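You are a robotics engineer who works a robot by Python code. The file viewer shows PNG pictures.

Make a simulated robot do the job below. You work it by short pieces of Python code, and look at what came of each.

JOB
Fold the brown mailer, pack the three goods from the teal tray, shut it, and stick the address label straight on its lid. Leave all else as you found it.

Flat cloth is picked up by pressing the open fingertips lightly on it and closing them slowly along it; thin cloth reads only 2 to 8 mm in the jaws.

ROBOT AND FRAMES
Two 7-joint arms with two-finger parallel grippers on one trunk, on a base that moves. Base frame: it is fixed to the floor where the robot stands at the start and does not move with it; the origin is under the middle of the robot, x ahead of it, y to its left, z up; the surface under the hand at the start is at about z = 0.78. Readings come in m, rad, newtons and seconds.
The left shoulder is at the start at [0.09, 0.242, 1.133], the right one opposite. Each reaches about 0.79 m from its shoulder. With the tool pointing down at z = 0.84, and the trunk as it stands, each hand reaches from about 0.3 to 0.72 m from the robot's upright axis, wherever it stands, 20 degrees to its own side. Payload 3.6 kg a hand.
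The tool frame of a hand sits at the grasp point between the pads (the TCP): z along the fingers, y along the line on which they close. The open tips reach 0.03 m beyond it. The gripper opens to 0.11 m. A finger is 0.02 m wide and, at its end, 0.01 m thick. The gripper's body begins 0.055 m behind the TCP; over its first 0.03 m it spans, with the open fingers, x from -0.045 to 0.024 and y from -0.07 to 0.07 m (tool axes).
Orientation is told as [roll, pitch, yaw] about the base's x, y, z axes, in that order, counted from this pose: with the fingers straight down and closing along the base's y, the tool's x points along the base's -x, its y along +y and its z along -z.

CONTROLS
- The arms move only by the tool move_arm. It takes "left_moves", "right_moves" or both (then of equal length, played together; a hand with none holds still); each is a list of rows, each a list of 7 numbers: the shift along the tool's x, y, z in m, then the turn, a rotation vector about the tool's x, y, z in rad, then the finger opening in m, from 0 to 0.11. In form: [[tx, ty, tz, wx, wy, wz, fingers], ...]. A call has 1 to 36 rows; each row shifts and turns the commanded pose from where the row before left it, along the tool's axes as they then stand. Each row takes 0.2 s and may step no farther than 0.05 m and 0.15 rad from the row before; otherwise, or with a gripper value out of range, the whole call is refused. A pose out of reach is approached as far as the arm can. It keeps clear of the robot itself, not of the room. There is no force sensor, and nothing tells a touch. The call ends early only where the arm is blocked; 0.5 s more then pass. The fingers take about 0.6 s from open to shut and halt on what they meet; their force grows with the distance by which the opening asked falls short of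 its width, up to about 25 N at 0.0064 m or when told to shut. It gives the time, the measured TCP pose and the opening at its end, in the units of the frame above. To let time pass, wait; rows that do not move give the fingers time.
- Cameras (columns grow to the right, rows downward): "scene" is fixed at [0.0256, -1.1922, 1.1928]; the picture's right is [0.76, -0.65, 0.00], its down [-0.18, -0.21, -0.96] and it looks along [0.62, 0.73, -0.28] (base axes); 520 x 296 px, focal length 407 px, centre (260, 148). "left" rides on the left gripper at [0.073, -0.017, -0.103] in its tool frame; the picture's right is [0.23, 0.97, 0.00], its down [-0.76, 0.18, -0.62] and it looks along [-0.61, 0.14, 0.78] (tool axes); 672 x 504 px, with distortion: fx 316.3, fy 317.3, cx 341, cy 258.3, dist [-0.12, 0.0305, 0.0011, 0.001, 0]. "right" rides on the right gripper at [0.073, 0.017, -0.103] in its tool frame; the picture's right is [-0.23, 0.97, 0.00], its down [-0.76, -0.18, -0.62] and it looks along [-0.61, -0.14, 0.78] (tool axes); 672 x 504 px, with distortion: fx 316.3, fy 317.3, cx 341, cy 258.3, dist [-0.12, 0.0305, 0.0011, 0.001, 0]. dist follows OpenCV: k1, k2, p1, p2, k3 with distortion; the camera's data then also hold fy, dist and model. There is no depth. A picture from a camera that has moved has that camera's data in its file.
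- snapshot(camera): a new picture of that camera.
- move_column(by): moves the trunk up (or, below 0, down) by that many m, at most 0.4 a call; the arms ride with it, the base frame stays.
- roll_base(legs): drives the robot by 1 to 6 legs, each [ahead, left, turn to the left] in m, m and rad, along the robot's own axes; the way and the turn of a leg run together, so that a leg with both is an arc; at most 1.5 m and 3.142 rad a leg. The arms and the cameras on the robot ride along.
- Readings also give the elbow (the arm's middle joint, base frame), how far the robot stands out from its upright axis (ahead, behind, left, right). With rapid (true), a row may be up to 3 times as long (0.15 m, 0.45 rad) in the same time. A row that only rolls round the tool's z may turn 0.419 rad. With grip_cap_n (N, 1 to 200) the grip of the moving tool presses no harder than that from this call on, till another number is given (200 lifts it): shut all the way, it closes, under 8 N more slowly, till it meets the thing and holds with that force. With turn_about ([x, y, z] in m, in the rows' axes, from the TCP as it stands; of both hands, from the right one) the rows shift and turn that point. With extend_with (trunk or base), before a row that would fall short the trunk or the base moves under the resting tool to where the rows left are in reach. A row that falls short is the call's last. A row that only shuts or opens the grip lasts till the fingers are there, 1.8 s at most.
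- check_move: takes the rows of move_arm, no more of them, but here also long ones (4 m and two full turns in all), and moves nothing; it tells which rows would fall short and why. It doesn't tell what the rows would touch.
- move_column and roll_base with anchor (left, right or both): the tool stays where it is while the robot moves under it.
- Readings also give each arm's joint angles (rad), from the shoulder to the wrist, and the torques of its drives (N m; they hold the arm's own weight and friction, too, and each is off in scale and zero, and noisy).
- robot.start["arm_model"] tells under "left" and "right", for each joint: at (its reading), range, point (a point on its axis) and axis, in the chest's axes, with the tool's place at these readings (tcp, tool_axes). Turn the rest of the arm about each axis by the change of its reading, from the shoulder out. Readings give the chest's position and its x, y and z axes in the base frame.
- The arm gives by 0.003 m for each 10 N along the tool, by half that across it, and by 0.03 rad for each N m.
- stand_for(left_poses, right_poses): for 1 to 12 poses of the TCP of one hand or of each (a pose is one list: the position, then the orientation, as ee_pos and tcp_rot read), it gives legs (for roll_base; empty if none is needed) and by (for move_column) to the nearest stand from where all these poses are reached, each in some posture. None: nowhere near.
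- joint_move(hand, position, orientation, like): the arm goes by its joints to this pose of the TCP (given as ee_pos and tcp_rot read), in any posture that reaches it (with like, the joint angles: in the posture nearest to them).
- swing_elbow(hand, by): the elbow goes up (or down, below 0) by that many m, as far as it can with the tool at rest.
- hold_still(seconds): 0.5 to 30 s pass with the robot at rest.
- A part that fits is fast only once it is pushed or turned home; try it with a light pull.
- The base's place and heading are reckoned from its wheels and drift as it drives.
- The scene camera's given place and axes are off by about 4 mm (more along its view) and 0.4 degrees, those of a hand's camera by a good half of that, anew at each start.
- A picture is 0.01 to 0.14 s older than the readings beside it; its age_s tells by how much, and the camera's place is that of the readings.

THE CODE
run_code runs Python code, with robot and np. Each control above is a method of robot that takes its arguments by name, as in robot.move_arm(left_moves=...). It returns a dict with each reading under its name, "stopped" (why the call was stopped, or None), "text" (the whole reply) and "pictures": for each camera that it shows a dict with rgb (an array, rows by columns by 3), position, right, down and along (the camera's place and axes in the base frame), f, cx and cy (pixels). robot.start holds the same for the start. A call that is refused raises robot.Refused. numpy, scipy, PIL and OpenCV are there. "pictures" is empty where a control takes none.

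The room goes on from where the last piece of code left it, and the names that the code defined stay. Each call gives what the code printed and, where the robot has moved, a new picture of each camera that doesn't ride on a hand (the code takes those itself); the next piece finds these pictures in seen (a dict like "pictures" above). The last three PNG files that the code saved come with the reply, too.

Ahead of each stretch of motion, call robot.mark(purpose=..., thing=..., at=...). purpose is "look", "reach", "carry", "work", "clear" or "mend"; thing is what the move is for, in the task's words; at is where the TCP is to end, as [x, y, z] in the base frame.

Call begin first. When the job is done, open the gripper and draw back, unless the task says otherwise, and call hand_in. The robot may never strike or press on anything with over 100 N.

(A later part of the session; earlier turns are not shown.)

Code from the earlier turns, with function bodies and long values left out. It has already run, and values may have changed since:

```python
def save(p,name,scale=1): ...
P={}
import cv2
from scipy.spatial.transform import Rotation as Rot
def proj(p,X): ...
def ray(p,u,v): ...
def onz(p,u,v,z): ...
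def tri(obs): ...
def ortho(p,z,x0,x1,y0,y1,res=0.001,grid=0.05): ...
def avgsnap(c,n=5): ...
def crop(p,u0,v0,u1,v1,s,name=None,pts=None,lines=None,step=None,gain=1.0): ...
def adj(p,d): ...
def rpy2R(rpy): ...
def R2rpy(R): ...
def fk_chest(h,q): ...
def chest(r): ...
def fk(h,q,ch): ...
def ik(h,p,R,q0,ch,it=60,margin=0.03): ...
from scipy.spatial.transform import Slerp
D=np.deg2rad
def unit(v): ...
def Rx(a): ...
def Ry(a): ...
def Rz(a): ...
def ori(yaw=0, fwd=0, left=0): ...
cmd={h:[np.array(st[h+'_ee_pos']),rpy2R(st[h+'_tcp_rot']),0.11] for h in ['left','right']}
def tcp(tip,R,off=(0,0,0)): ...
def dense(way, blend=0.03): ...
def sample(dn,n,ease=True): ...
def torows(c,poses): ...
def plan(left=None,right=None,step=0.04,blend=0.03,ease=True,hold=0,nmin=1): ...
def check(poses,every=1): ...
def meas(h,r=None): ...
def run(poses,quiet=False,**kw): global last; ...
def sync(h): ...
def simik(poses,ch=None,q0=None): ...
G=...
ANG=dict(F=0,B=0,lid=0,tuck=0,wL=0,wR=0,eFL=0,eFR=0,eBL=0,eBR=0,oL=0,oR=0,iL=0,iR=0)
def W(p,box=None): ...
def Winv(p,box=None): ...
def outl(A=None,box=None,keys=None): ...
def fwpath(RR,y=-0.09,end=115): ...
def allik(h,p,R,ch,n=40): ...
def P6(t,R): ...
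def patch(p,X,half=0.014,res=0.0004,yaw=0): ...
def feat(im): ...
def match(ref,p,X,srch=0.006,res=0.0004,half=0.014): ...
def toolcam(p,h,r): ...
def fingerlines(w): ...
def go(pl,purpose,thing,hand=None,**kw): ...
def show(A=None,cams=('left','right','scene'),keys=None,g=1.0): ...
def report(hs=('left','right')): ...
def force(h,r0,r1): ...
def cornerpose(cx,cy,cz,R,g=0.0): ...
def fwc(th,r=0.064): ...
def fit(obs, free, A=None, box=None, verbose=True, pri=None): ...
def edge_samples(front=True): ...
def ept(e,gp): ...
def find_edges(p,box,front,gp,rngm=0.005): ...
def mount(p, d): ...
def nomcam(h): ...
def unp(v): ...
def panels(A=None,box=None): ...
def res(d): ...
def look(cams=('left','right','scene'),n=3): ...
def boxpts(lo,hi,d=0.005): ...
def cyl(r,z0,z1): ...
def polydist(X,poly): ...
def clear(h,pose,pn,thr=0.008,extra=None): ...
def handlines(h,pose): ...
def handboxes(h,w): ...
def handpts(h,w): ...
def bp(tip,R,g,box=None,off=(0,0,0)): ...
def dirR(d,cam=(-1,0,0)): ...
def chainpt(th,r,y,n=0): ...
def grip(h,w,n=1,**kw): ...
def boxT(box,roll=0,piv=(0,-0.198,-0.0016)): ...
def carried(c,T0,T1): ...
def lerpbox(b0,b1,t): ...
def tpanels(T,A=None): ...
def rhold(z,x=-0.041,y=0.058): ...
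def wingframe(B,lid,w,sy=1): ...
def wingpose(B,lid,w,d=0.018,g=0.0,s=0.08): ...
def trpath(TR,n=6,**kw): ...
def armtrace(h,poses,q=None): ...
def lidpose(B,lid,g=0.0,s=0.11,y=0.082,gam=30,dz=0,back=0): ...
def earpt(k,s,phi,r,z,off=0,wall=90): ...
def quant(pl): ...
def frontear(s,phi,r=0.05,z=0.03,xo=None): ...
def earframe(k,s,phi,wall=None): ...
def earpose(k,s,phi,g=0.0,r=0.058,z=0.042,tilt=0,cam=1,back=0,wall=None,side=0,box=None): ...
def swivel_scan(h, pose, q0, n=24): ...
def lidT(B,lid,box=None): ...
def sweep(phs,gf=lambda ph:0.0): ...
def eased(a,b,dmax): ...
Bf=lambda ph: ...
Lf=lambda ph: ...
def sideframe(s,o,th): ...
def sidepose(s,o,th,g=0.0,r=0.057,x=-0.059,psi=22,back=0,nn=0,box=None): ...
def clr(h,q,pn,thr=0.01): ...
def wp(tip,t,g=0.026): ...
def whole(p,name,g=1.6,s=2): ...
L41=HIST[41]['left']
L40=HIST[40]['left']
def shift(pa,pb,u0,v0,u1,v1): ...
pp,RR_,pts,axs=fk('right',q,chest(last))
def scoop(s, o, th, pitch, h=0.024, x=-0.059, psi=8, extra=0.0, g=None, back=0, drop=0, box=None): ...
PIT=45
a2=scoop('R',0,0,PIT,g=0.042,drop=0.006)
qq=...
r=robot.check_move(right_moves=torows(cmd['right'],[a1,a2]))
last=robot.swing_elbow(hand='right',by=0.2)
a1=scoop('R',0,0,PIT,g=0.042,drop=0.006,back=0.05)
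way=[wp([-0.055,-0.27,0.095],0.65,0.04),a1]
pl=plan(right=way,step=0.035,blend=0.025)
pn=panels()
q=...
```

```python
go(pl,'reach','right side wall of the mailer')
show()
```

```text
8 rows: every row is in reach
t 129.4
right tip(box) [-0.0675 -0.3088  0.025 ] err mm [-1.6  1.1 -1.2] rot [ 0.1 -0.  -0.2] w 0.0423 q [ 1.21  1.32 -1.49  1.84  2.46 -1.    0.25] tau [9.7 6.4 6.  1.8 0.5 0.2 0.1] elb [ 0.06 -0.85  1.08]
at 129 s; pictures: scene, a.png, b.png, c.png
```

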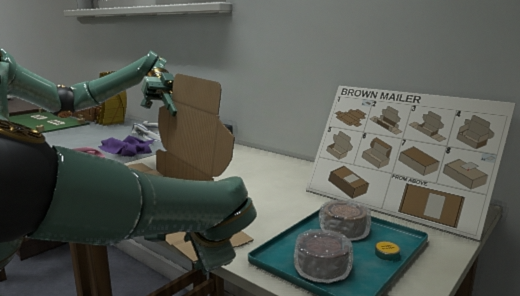

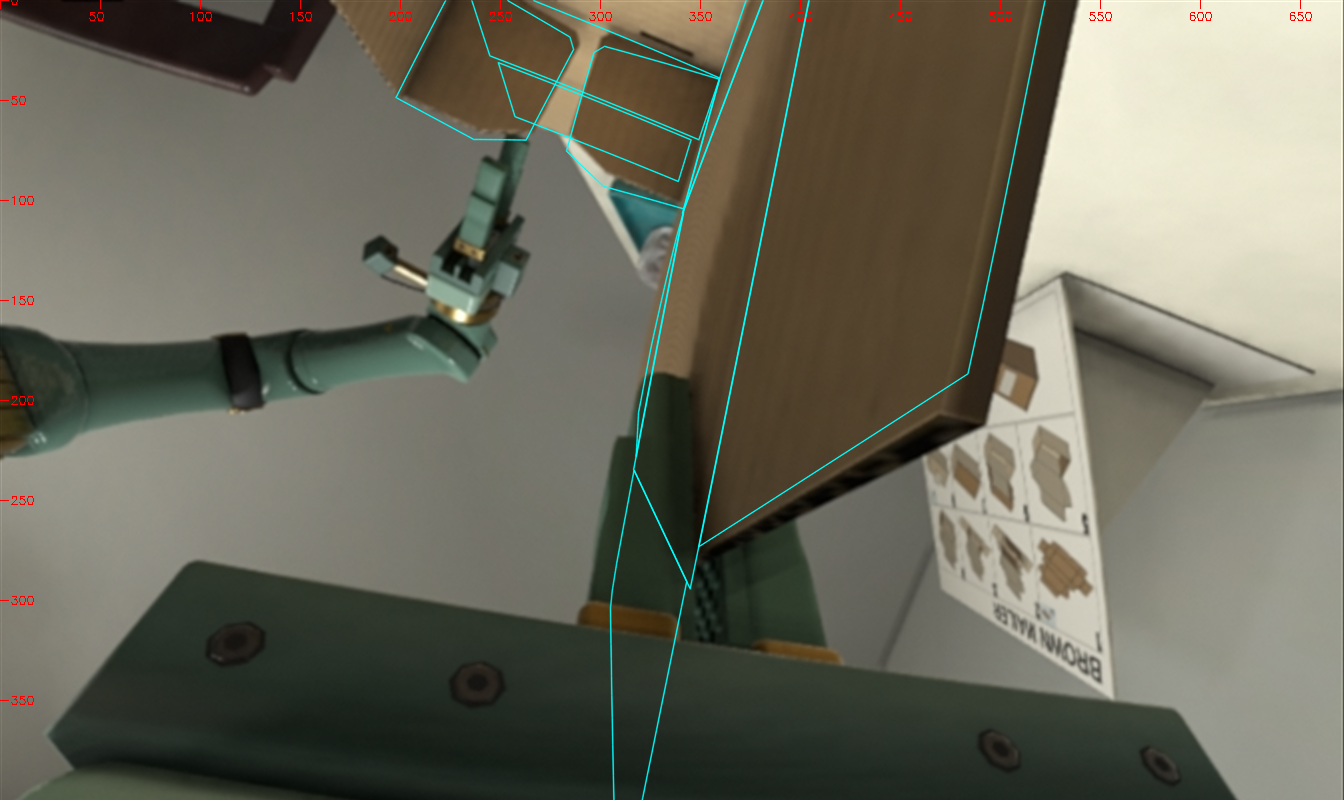

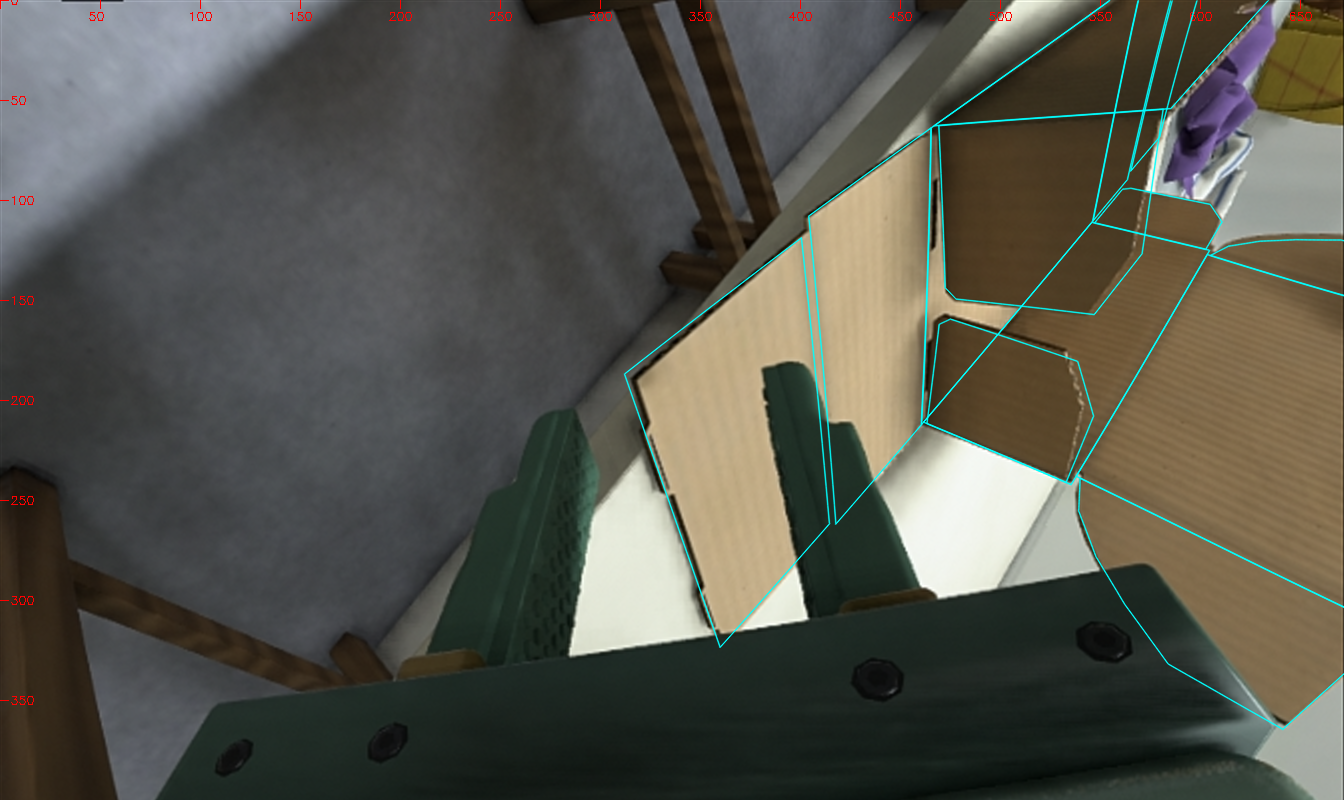

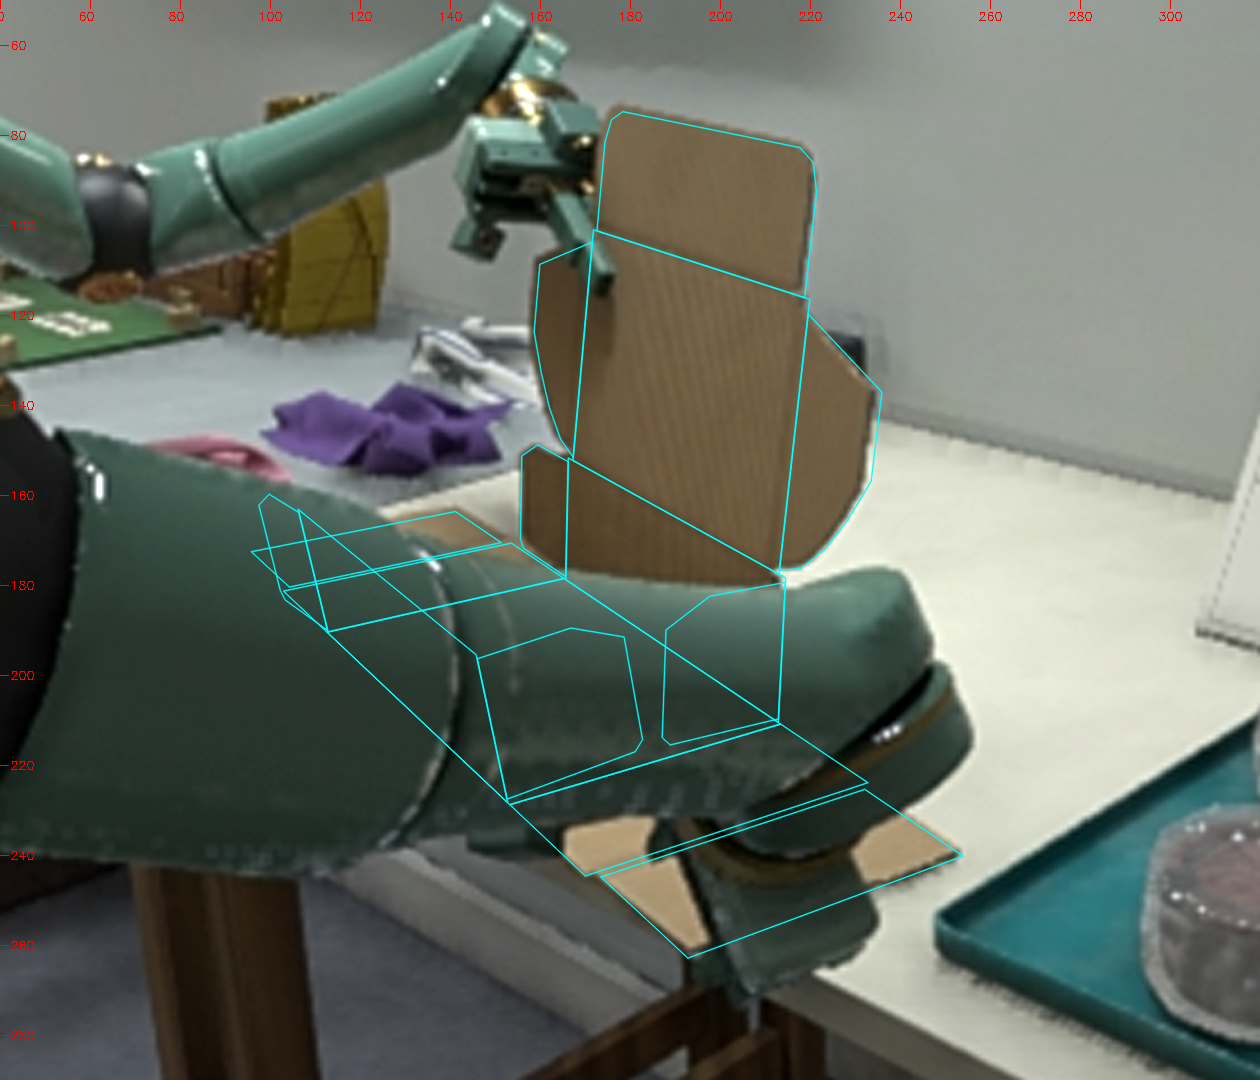

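```python
Rp=P['right']
crop(Rp,280,40,560,330,4,'c.png',gain=1.1)
obs=[(Rp,('iR',1),319,189.5),(Rp,('oR',1),404.5,109),(Rp,('base',0),466,64),(Rp,('base',1),461.5,212),(Rp,('eBR',5),536,241),(Rp,('iR',1,2),351,287)]
a_,b_=fit(obs,['x','y','yaw','B'])
a2_,b2_=fit(obs,['x','y','z','yaw','B'])
```

```text
c [ 0.4423 -0.3252  0.784 ] yaw -3.12 {'B': np.float64(84.3)} res [[-2.0, -0.2], [2.1, 0.8], [0.7, 0.7], [0.7, -1.0], [-2.2, -1.0], [0.2, 0.0]]
c [ 0.4421 -0.3255  0.7844] yaw -3.13 {'B': np.float64(84.4)} res [[-2.1, -0.1], [2.3, 0.7], [1.0, 0.5], [0.9, -0.8], [-1.9, -0.8], [0.1, 0.0]]
at 129 s; pictures: c.png
```

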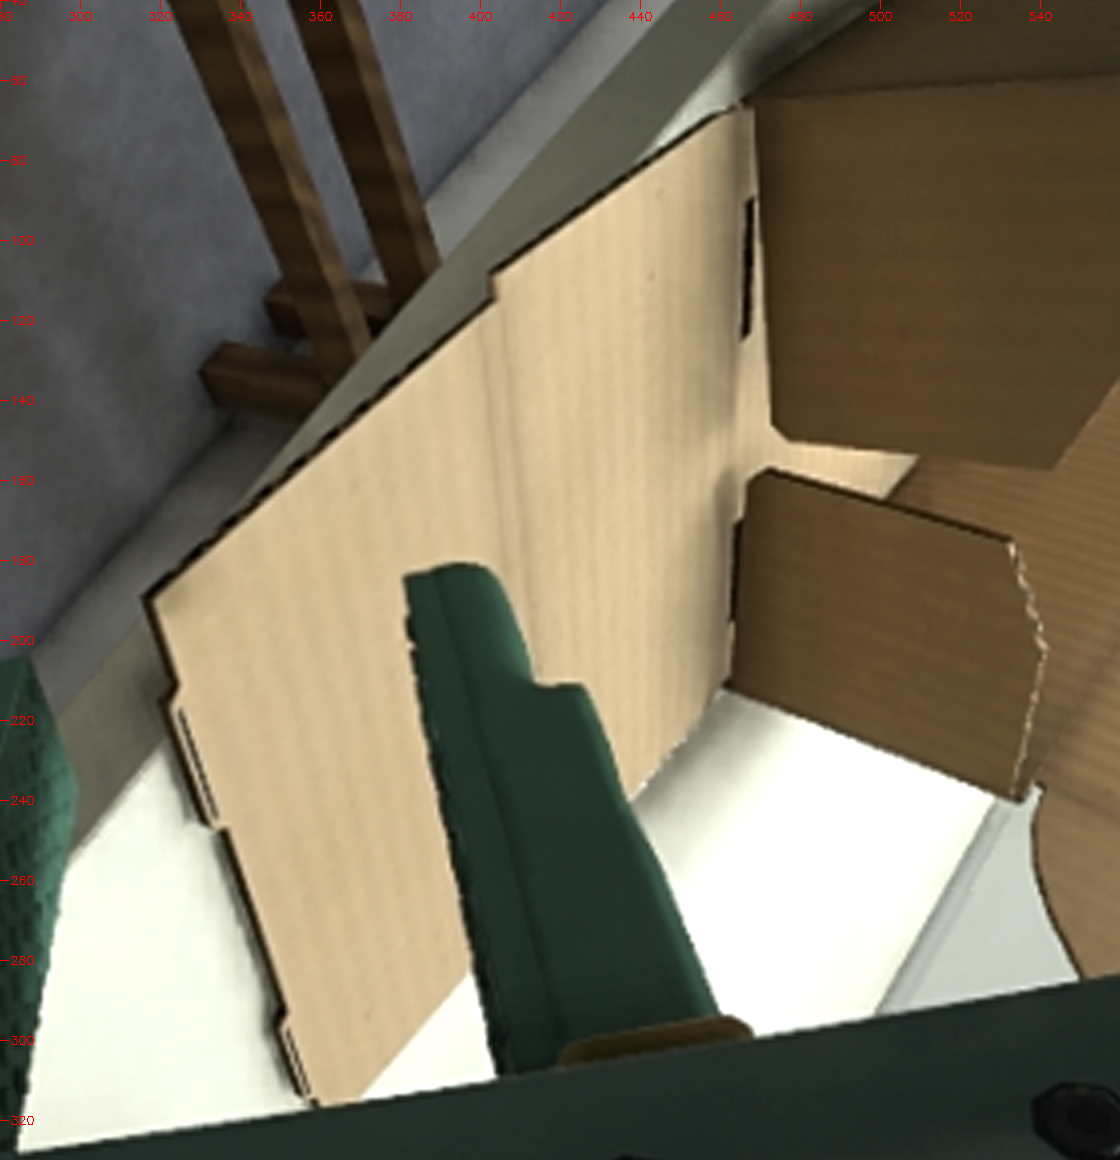

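```python
BOX=dict(c=np.array([0.4423,-0.3255,0.784]),yaw=-3.2);ANG['B']=84.4
print('table edge (box)',[Winv(onz(Rp,u,v,0.7815)).round(4) for u,v in ((299,253),(321,225),(447,73))])
XP=-0.0615
a2=scoop('R',0,0,PIT,x=XP,g=0.042,drop=0.006)
print(clr('right',a2,panels(),0.02))
pl=plan(right=[a2],step=0.02)
go(pl,'reach','right side wall of the mailer')
show(cams=('right',))
```

```text
table edge (box) [array([-0.0403, -0.3268, -0.0025]), array([-0.0453, -0.3062, -0.0025]), array([-0.0775, -0.1594, -0.0025])]
{'fP-iR': 5, 'fP-tabletop': 9, 'fM-iR': 8, 'fM-tabletop': 15, 'body-tabletop': 15}
3 rows: every row is in reach
t 130.5
right tip(box) [-0.0618 -0.2738 -0.0099] err mm [-0.3  1.  -1. ] rot [ 0.3 -0.1 -0.2] w 0.0423 q [ 1.23  1.21 -1.58  1.83  2.36 -0.87  0.26] tau [9.6 5.9 5.8 2.2 0.4 0.2 0.1] elb [ 0.08 -0.84  1.06]
at 130 s; pictures: scene, b.png
```

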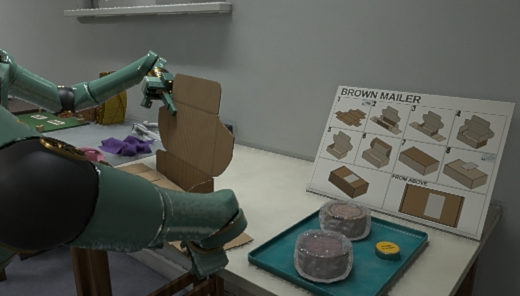

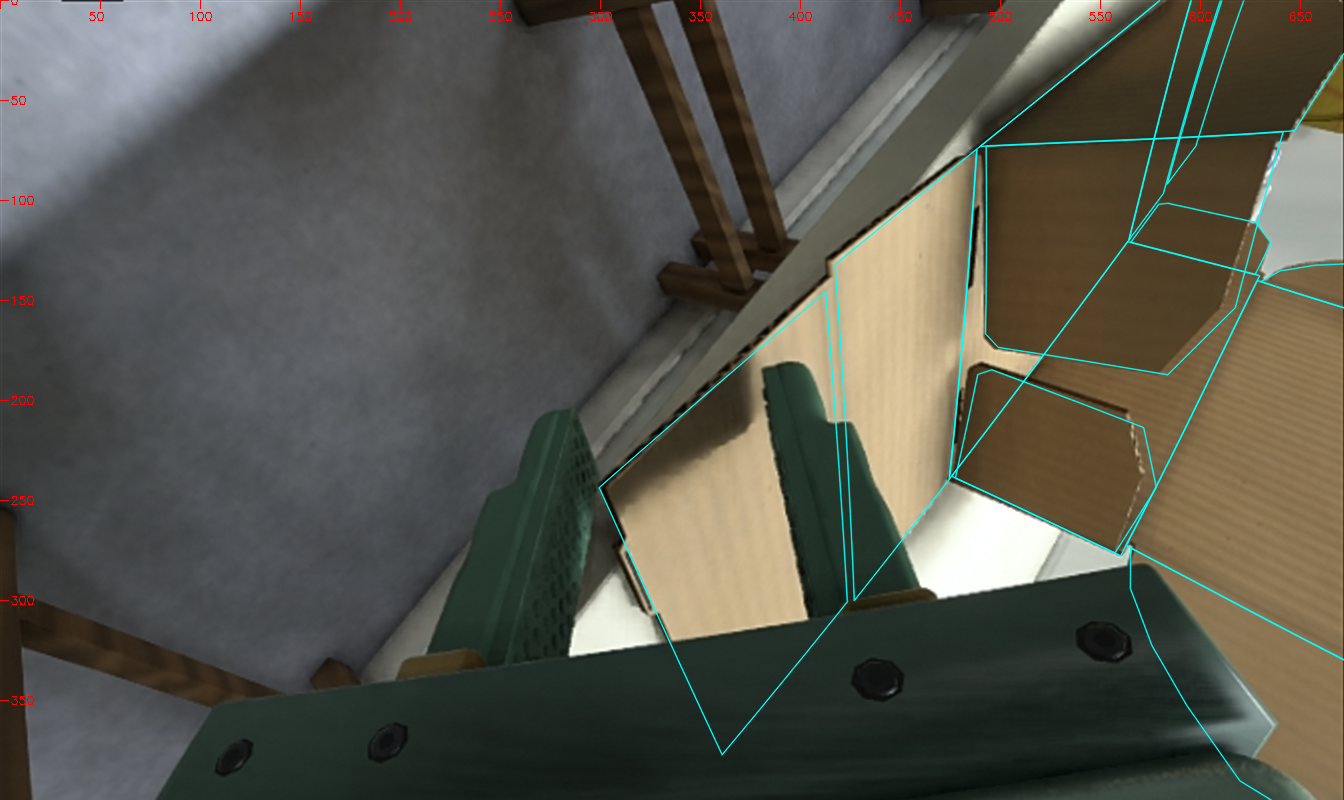

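```python
os_=[0,2.5,6,10.5,15.5,21,26,30,33]
pl=dict(right=[scoop('R',o,o*12/33,PIT,x=XP,extra=0.006 if o<30 else 0.004) for o in os_]+[scoop('R',33,12,PIT,x=XP,g=0.0)])
pl=quant(pl)
for q in pl['right']: print(Winv(q[0]+0.03*q[1][:,2]).round(4),round(q[2],4))
pl['right']=pl['right'][:-1]
go(pl,'work','right side wall of the mailer')
run(dict(right=[scoop('R',33,12,PIT,x=XP,g=0.0)]*2))
show(dict(oR=33,iR=12))
```

```text
[-0.0615 -0.2732 -0.0073] 0.0346
[-0.0615 -0.2741  0.0003] 0.0346
[-0.0615 -0.2744  0.0112] 0.0281
[-0.0615 -0.2732  0.0251] 0.024
[-0.0615 -0.2701  0.0405] 0.0201
[-0.0615 -0.2645  0.0569] 0.0162
[-0.0615 -0.2575  0.0711] 0.013
[-0.0615 -0.2515  0.0811] 0.0085
[-0.0615 -0.2458  0.0886] 0.0085
[-0.0615 -0.2473  0.0872] 0.0
9 rows: every row is in reach
t 132.6
right tip(box) [-0.0636 -0.2453  0.0878] err mm [-2.1  0.6 -0.9] rot [ 0.2 -0.2 -0. ] w 0.0075 q [ 1.4   1.28 -1.52  2.05  2.3  -0.98  0.61] tau [9.8 3.  6.6 1.5 0.8 0.5 0.1] elb [ 0.07 -0.85  1.09]
t 133.1
right tip(box) [-0.0627 -0.2475  0.0869] err mm [-1.3 -0.2 -0.4] rot [ 0.3 -0.1 -0.2] w 0.002 q [ 1.4   1.29 -1.52  2.05  2.31 -0.98  0.6 ] tau [9.5 3.8 6.3 1.8 0.7 0.4 0. ] elb [ 0.08 -0.85  1.09]
at 133 s; pictures: scene, a.png, b.png, c.png
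```

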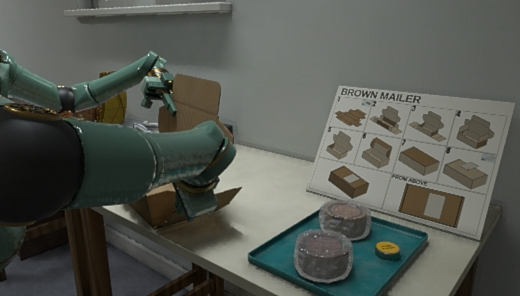

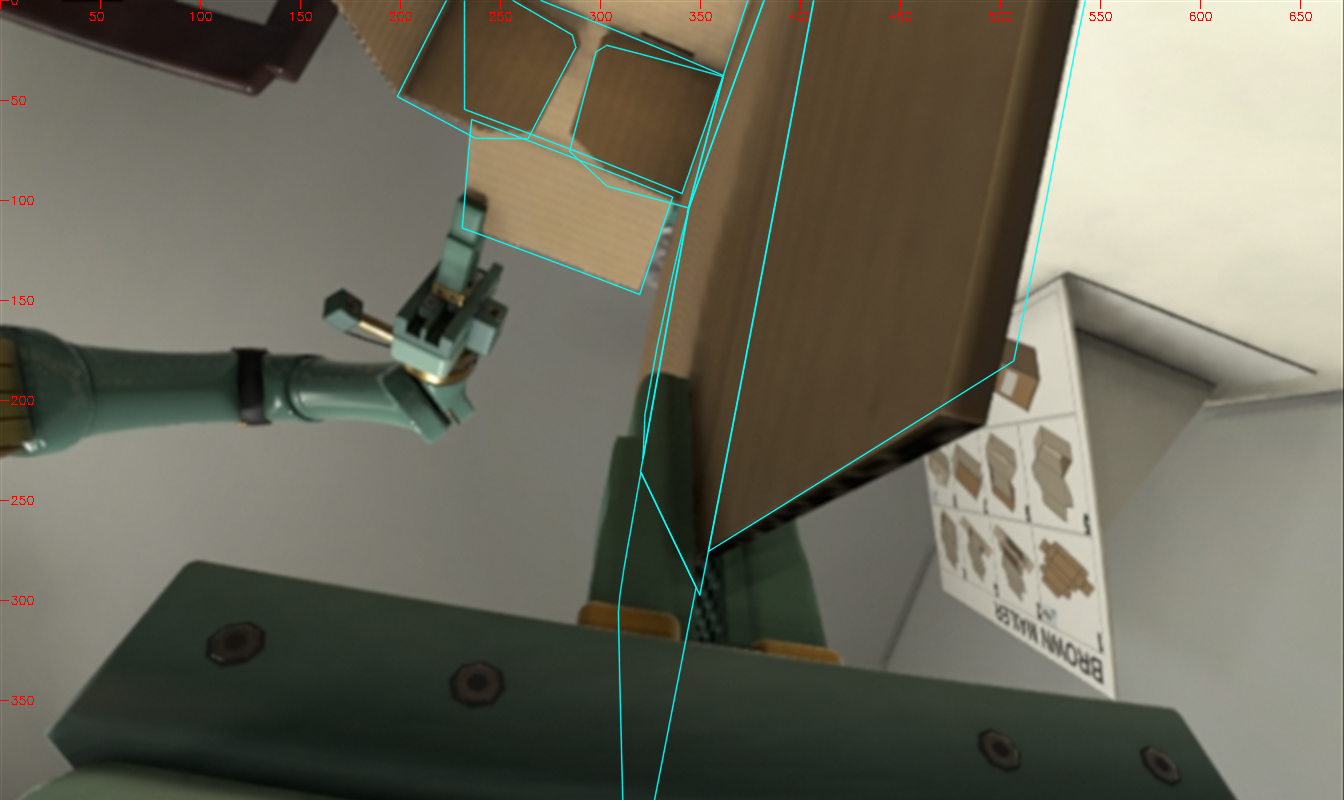

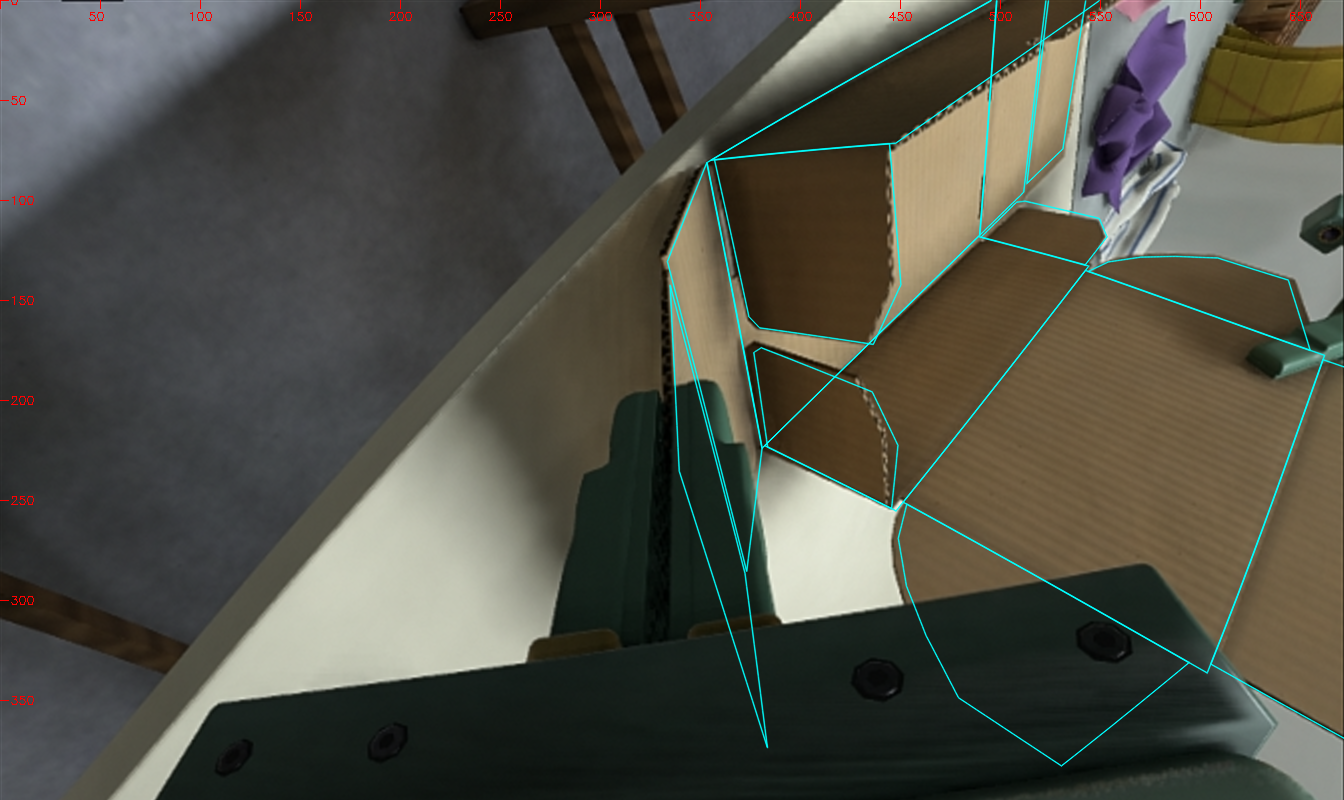

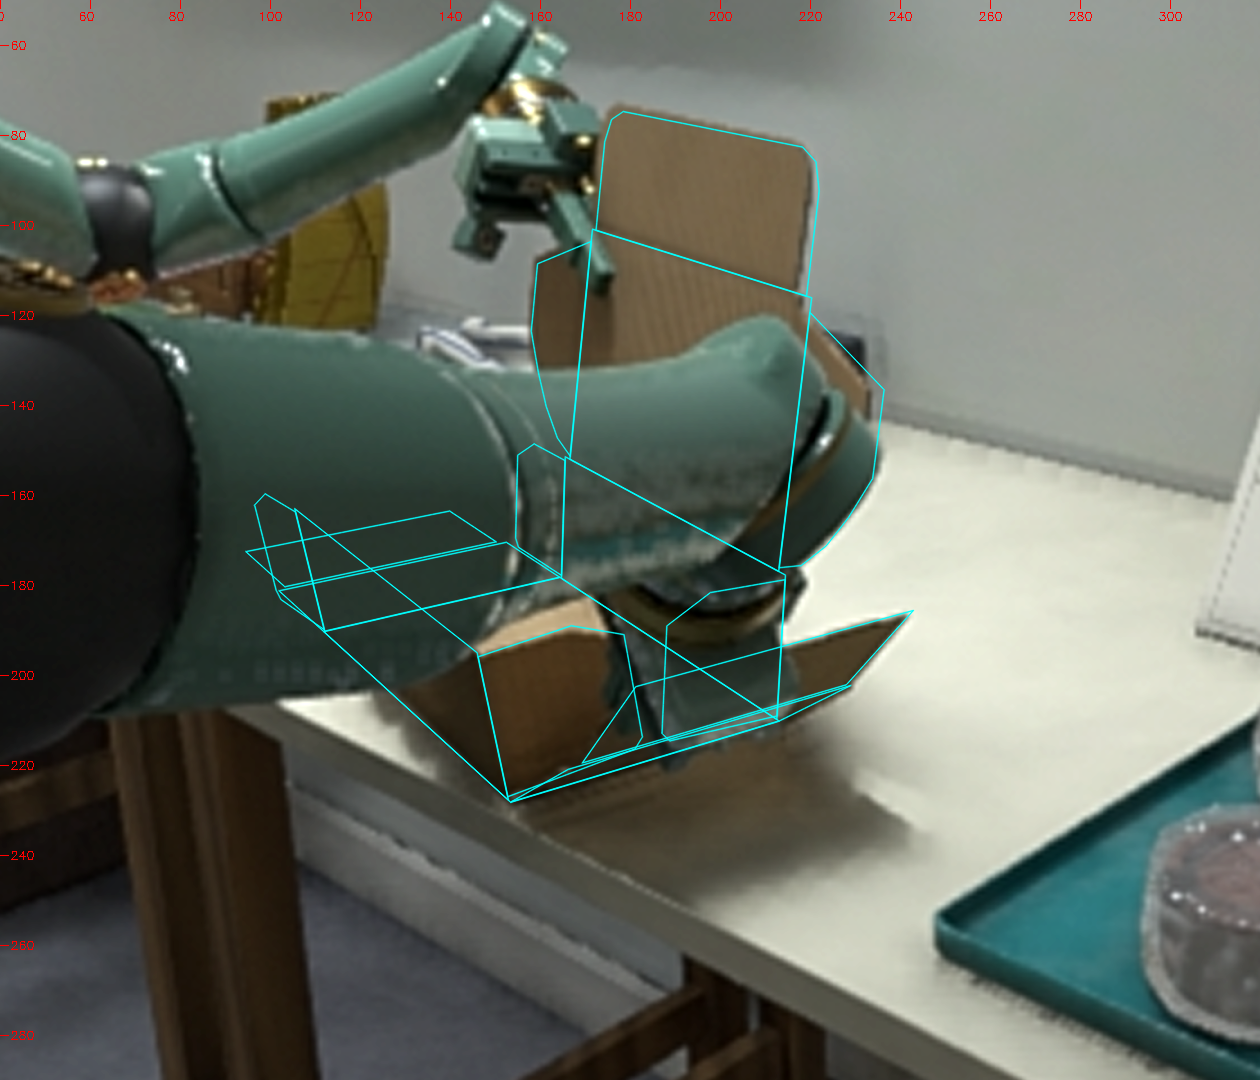

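```python
SP=dict(r=0.0568,x=XP,psi=8)
print(np.round((sidepose('R',33,12,**SP)[0]-cmd['right'][0])*1000,1))
os_=eased(33,90,6.5)
pl=dict(right=[sidepose('R',o,np.interp(o,[33,90],[12,16]),**SP) for o in os_])
armtrace('right',pl['right'][::3]+pl['right'][-1:])
go(pl,'work','right side wall of the mailer')
show(dict(oR=90,iR=16,eFR=90,eBR=90))
```

```text
[0. 0. 0.]
[ 1.45  1.27 -1.53  2.08  2.23 -1.02  0.72] 0.0 elb [ 0.08 -0.85  1.1 ] wr [ 0.33 -0.71  1.04]
[ 1.7   1.08 -1.59  2.25  1.96 -1.31  1.39] 0.0 elb [ 0.14 -0.83  1.12] wr [ 0.33 -0.61  1.11]
[ 1.92  0.71 -1.71  2.26  2.   -1.64  1.89] 0.0002 elb [ 0.24 -0.77  1.17] wr [ 0.34 -0.5   1.14]
[ 2.07  0.31 -1.84  2.11  2.17 -1.83  2.17] 0.0 elb [ 0.31 -0.67  1.22] wr [ 0.35 -0.39  1.14]
[ 2.08  0.25 -1.86  2.08  2.2  -1.85  2.19] 0.0 elb [ 0.31 -0.65  1.22] wr [ 0.35 -0.38  1.13]
11 rows: every row is in reach
t 135.8
right tip(box) [-0.0621 -0.1169  0.1417] err mm [-0.4  0.4  0.5] rot [-0.1  0.2 -0.6] w 0.002 q [ 2.1   0.24 -1.89  2.08  2.2  -1.81  2.18] tau [13.6  1.8  7.2 -0.8 -0.6 -0.2 -0.1] elb [ 0.31 -0.65  1.23]
at 136 s; pictures: scene, a.png, b.png, c.png
```

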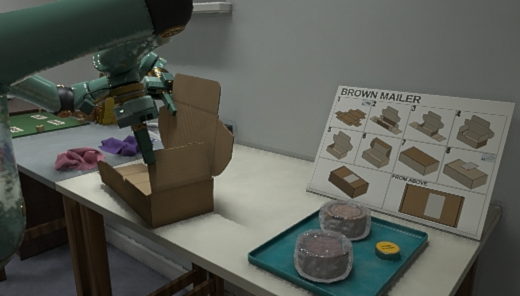

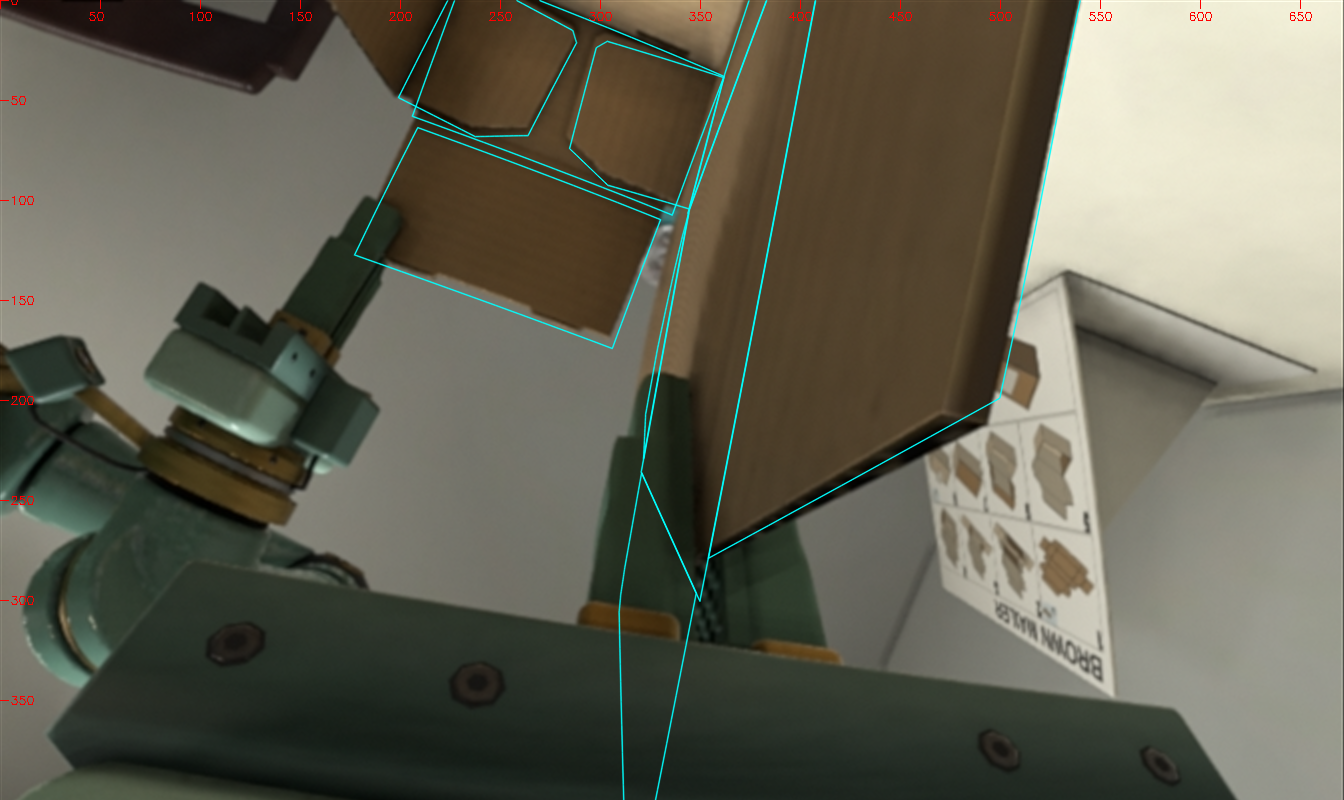

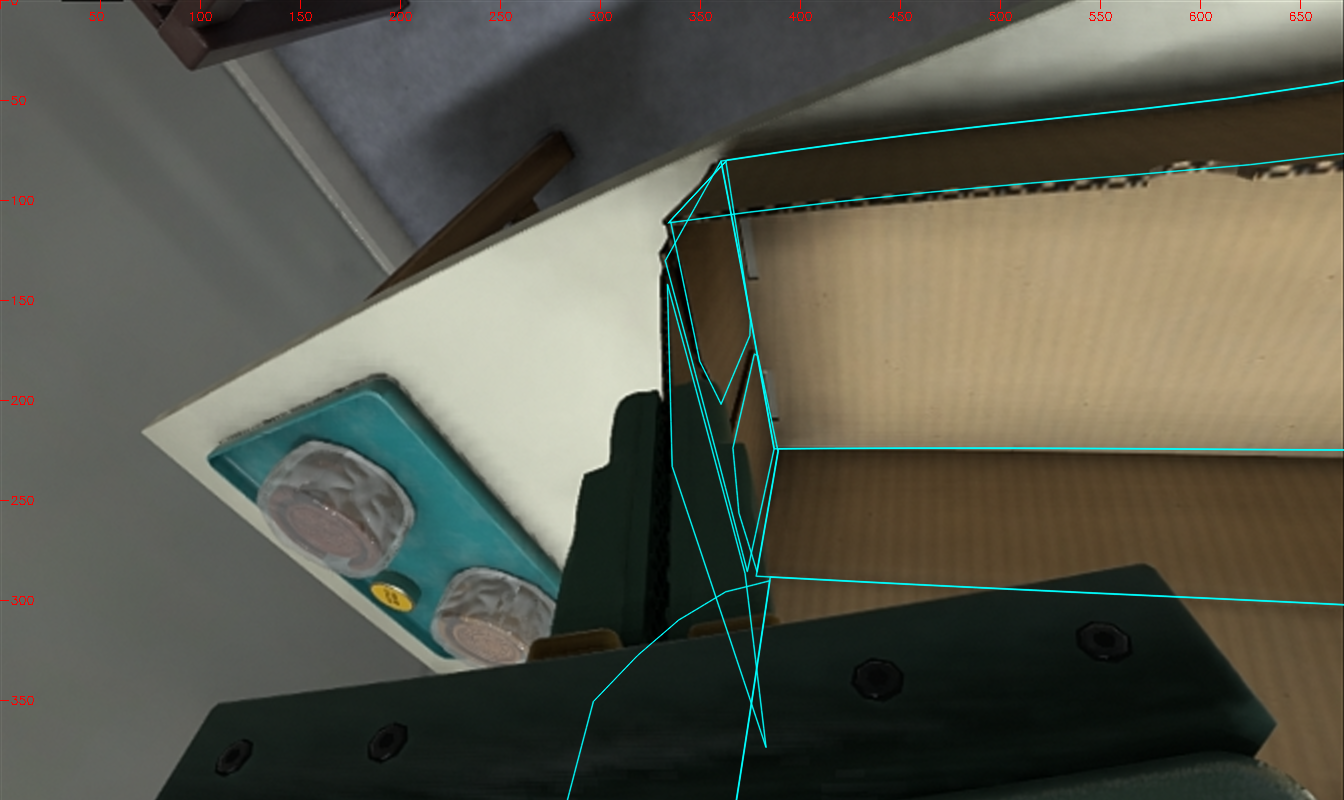

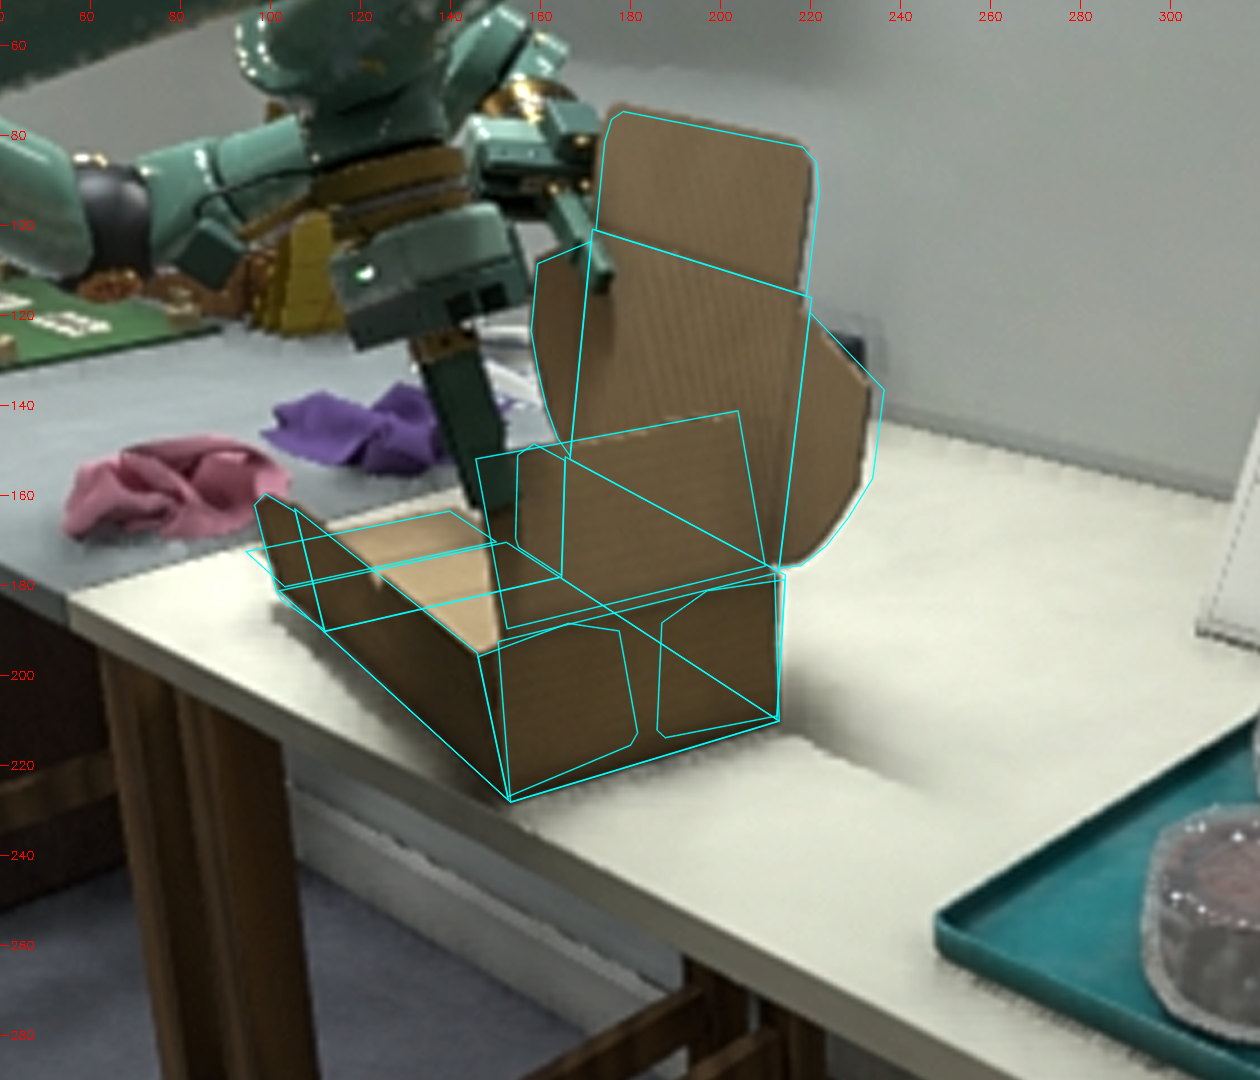

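```python
crop(P['right'],480,170,672,260,7,'c.png',gain=1.3)
last=robot.hold_still(seconds=4.0)
os_=eased(90,47,6.5)
pl=quant(dict(right=[sidepose('R',o,np.interp(o,[47,90],[3,16]),g=float(np.interp(o,[47,60],[0.04,0])),**SP) for o in os_]))
go(pl,'clear','right side wall of the mailer')
show(dict(oR=47,iR=3),cams=('left','right'))
```

```text
8 rows: every row is in reach
t 141.7
right tip(box) [-0.064  -0.2306  0.1065] err mm [-2.7 -0.5 -0.2] rot [ 0.3 -0.2 -0.3] w 0.0404 q [ 1.48  1.26 -1.52  2.14  2.16 -1.03  0.85] tau [9.4 3.3 6.4 1.5 0.3 0.5 0.1] elb [ 0.09 -0.84  1.1 ]
at 142 s; pictures: scene, c.png, a.png, b.png
```

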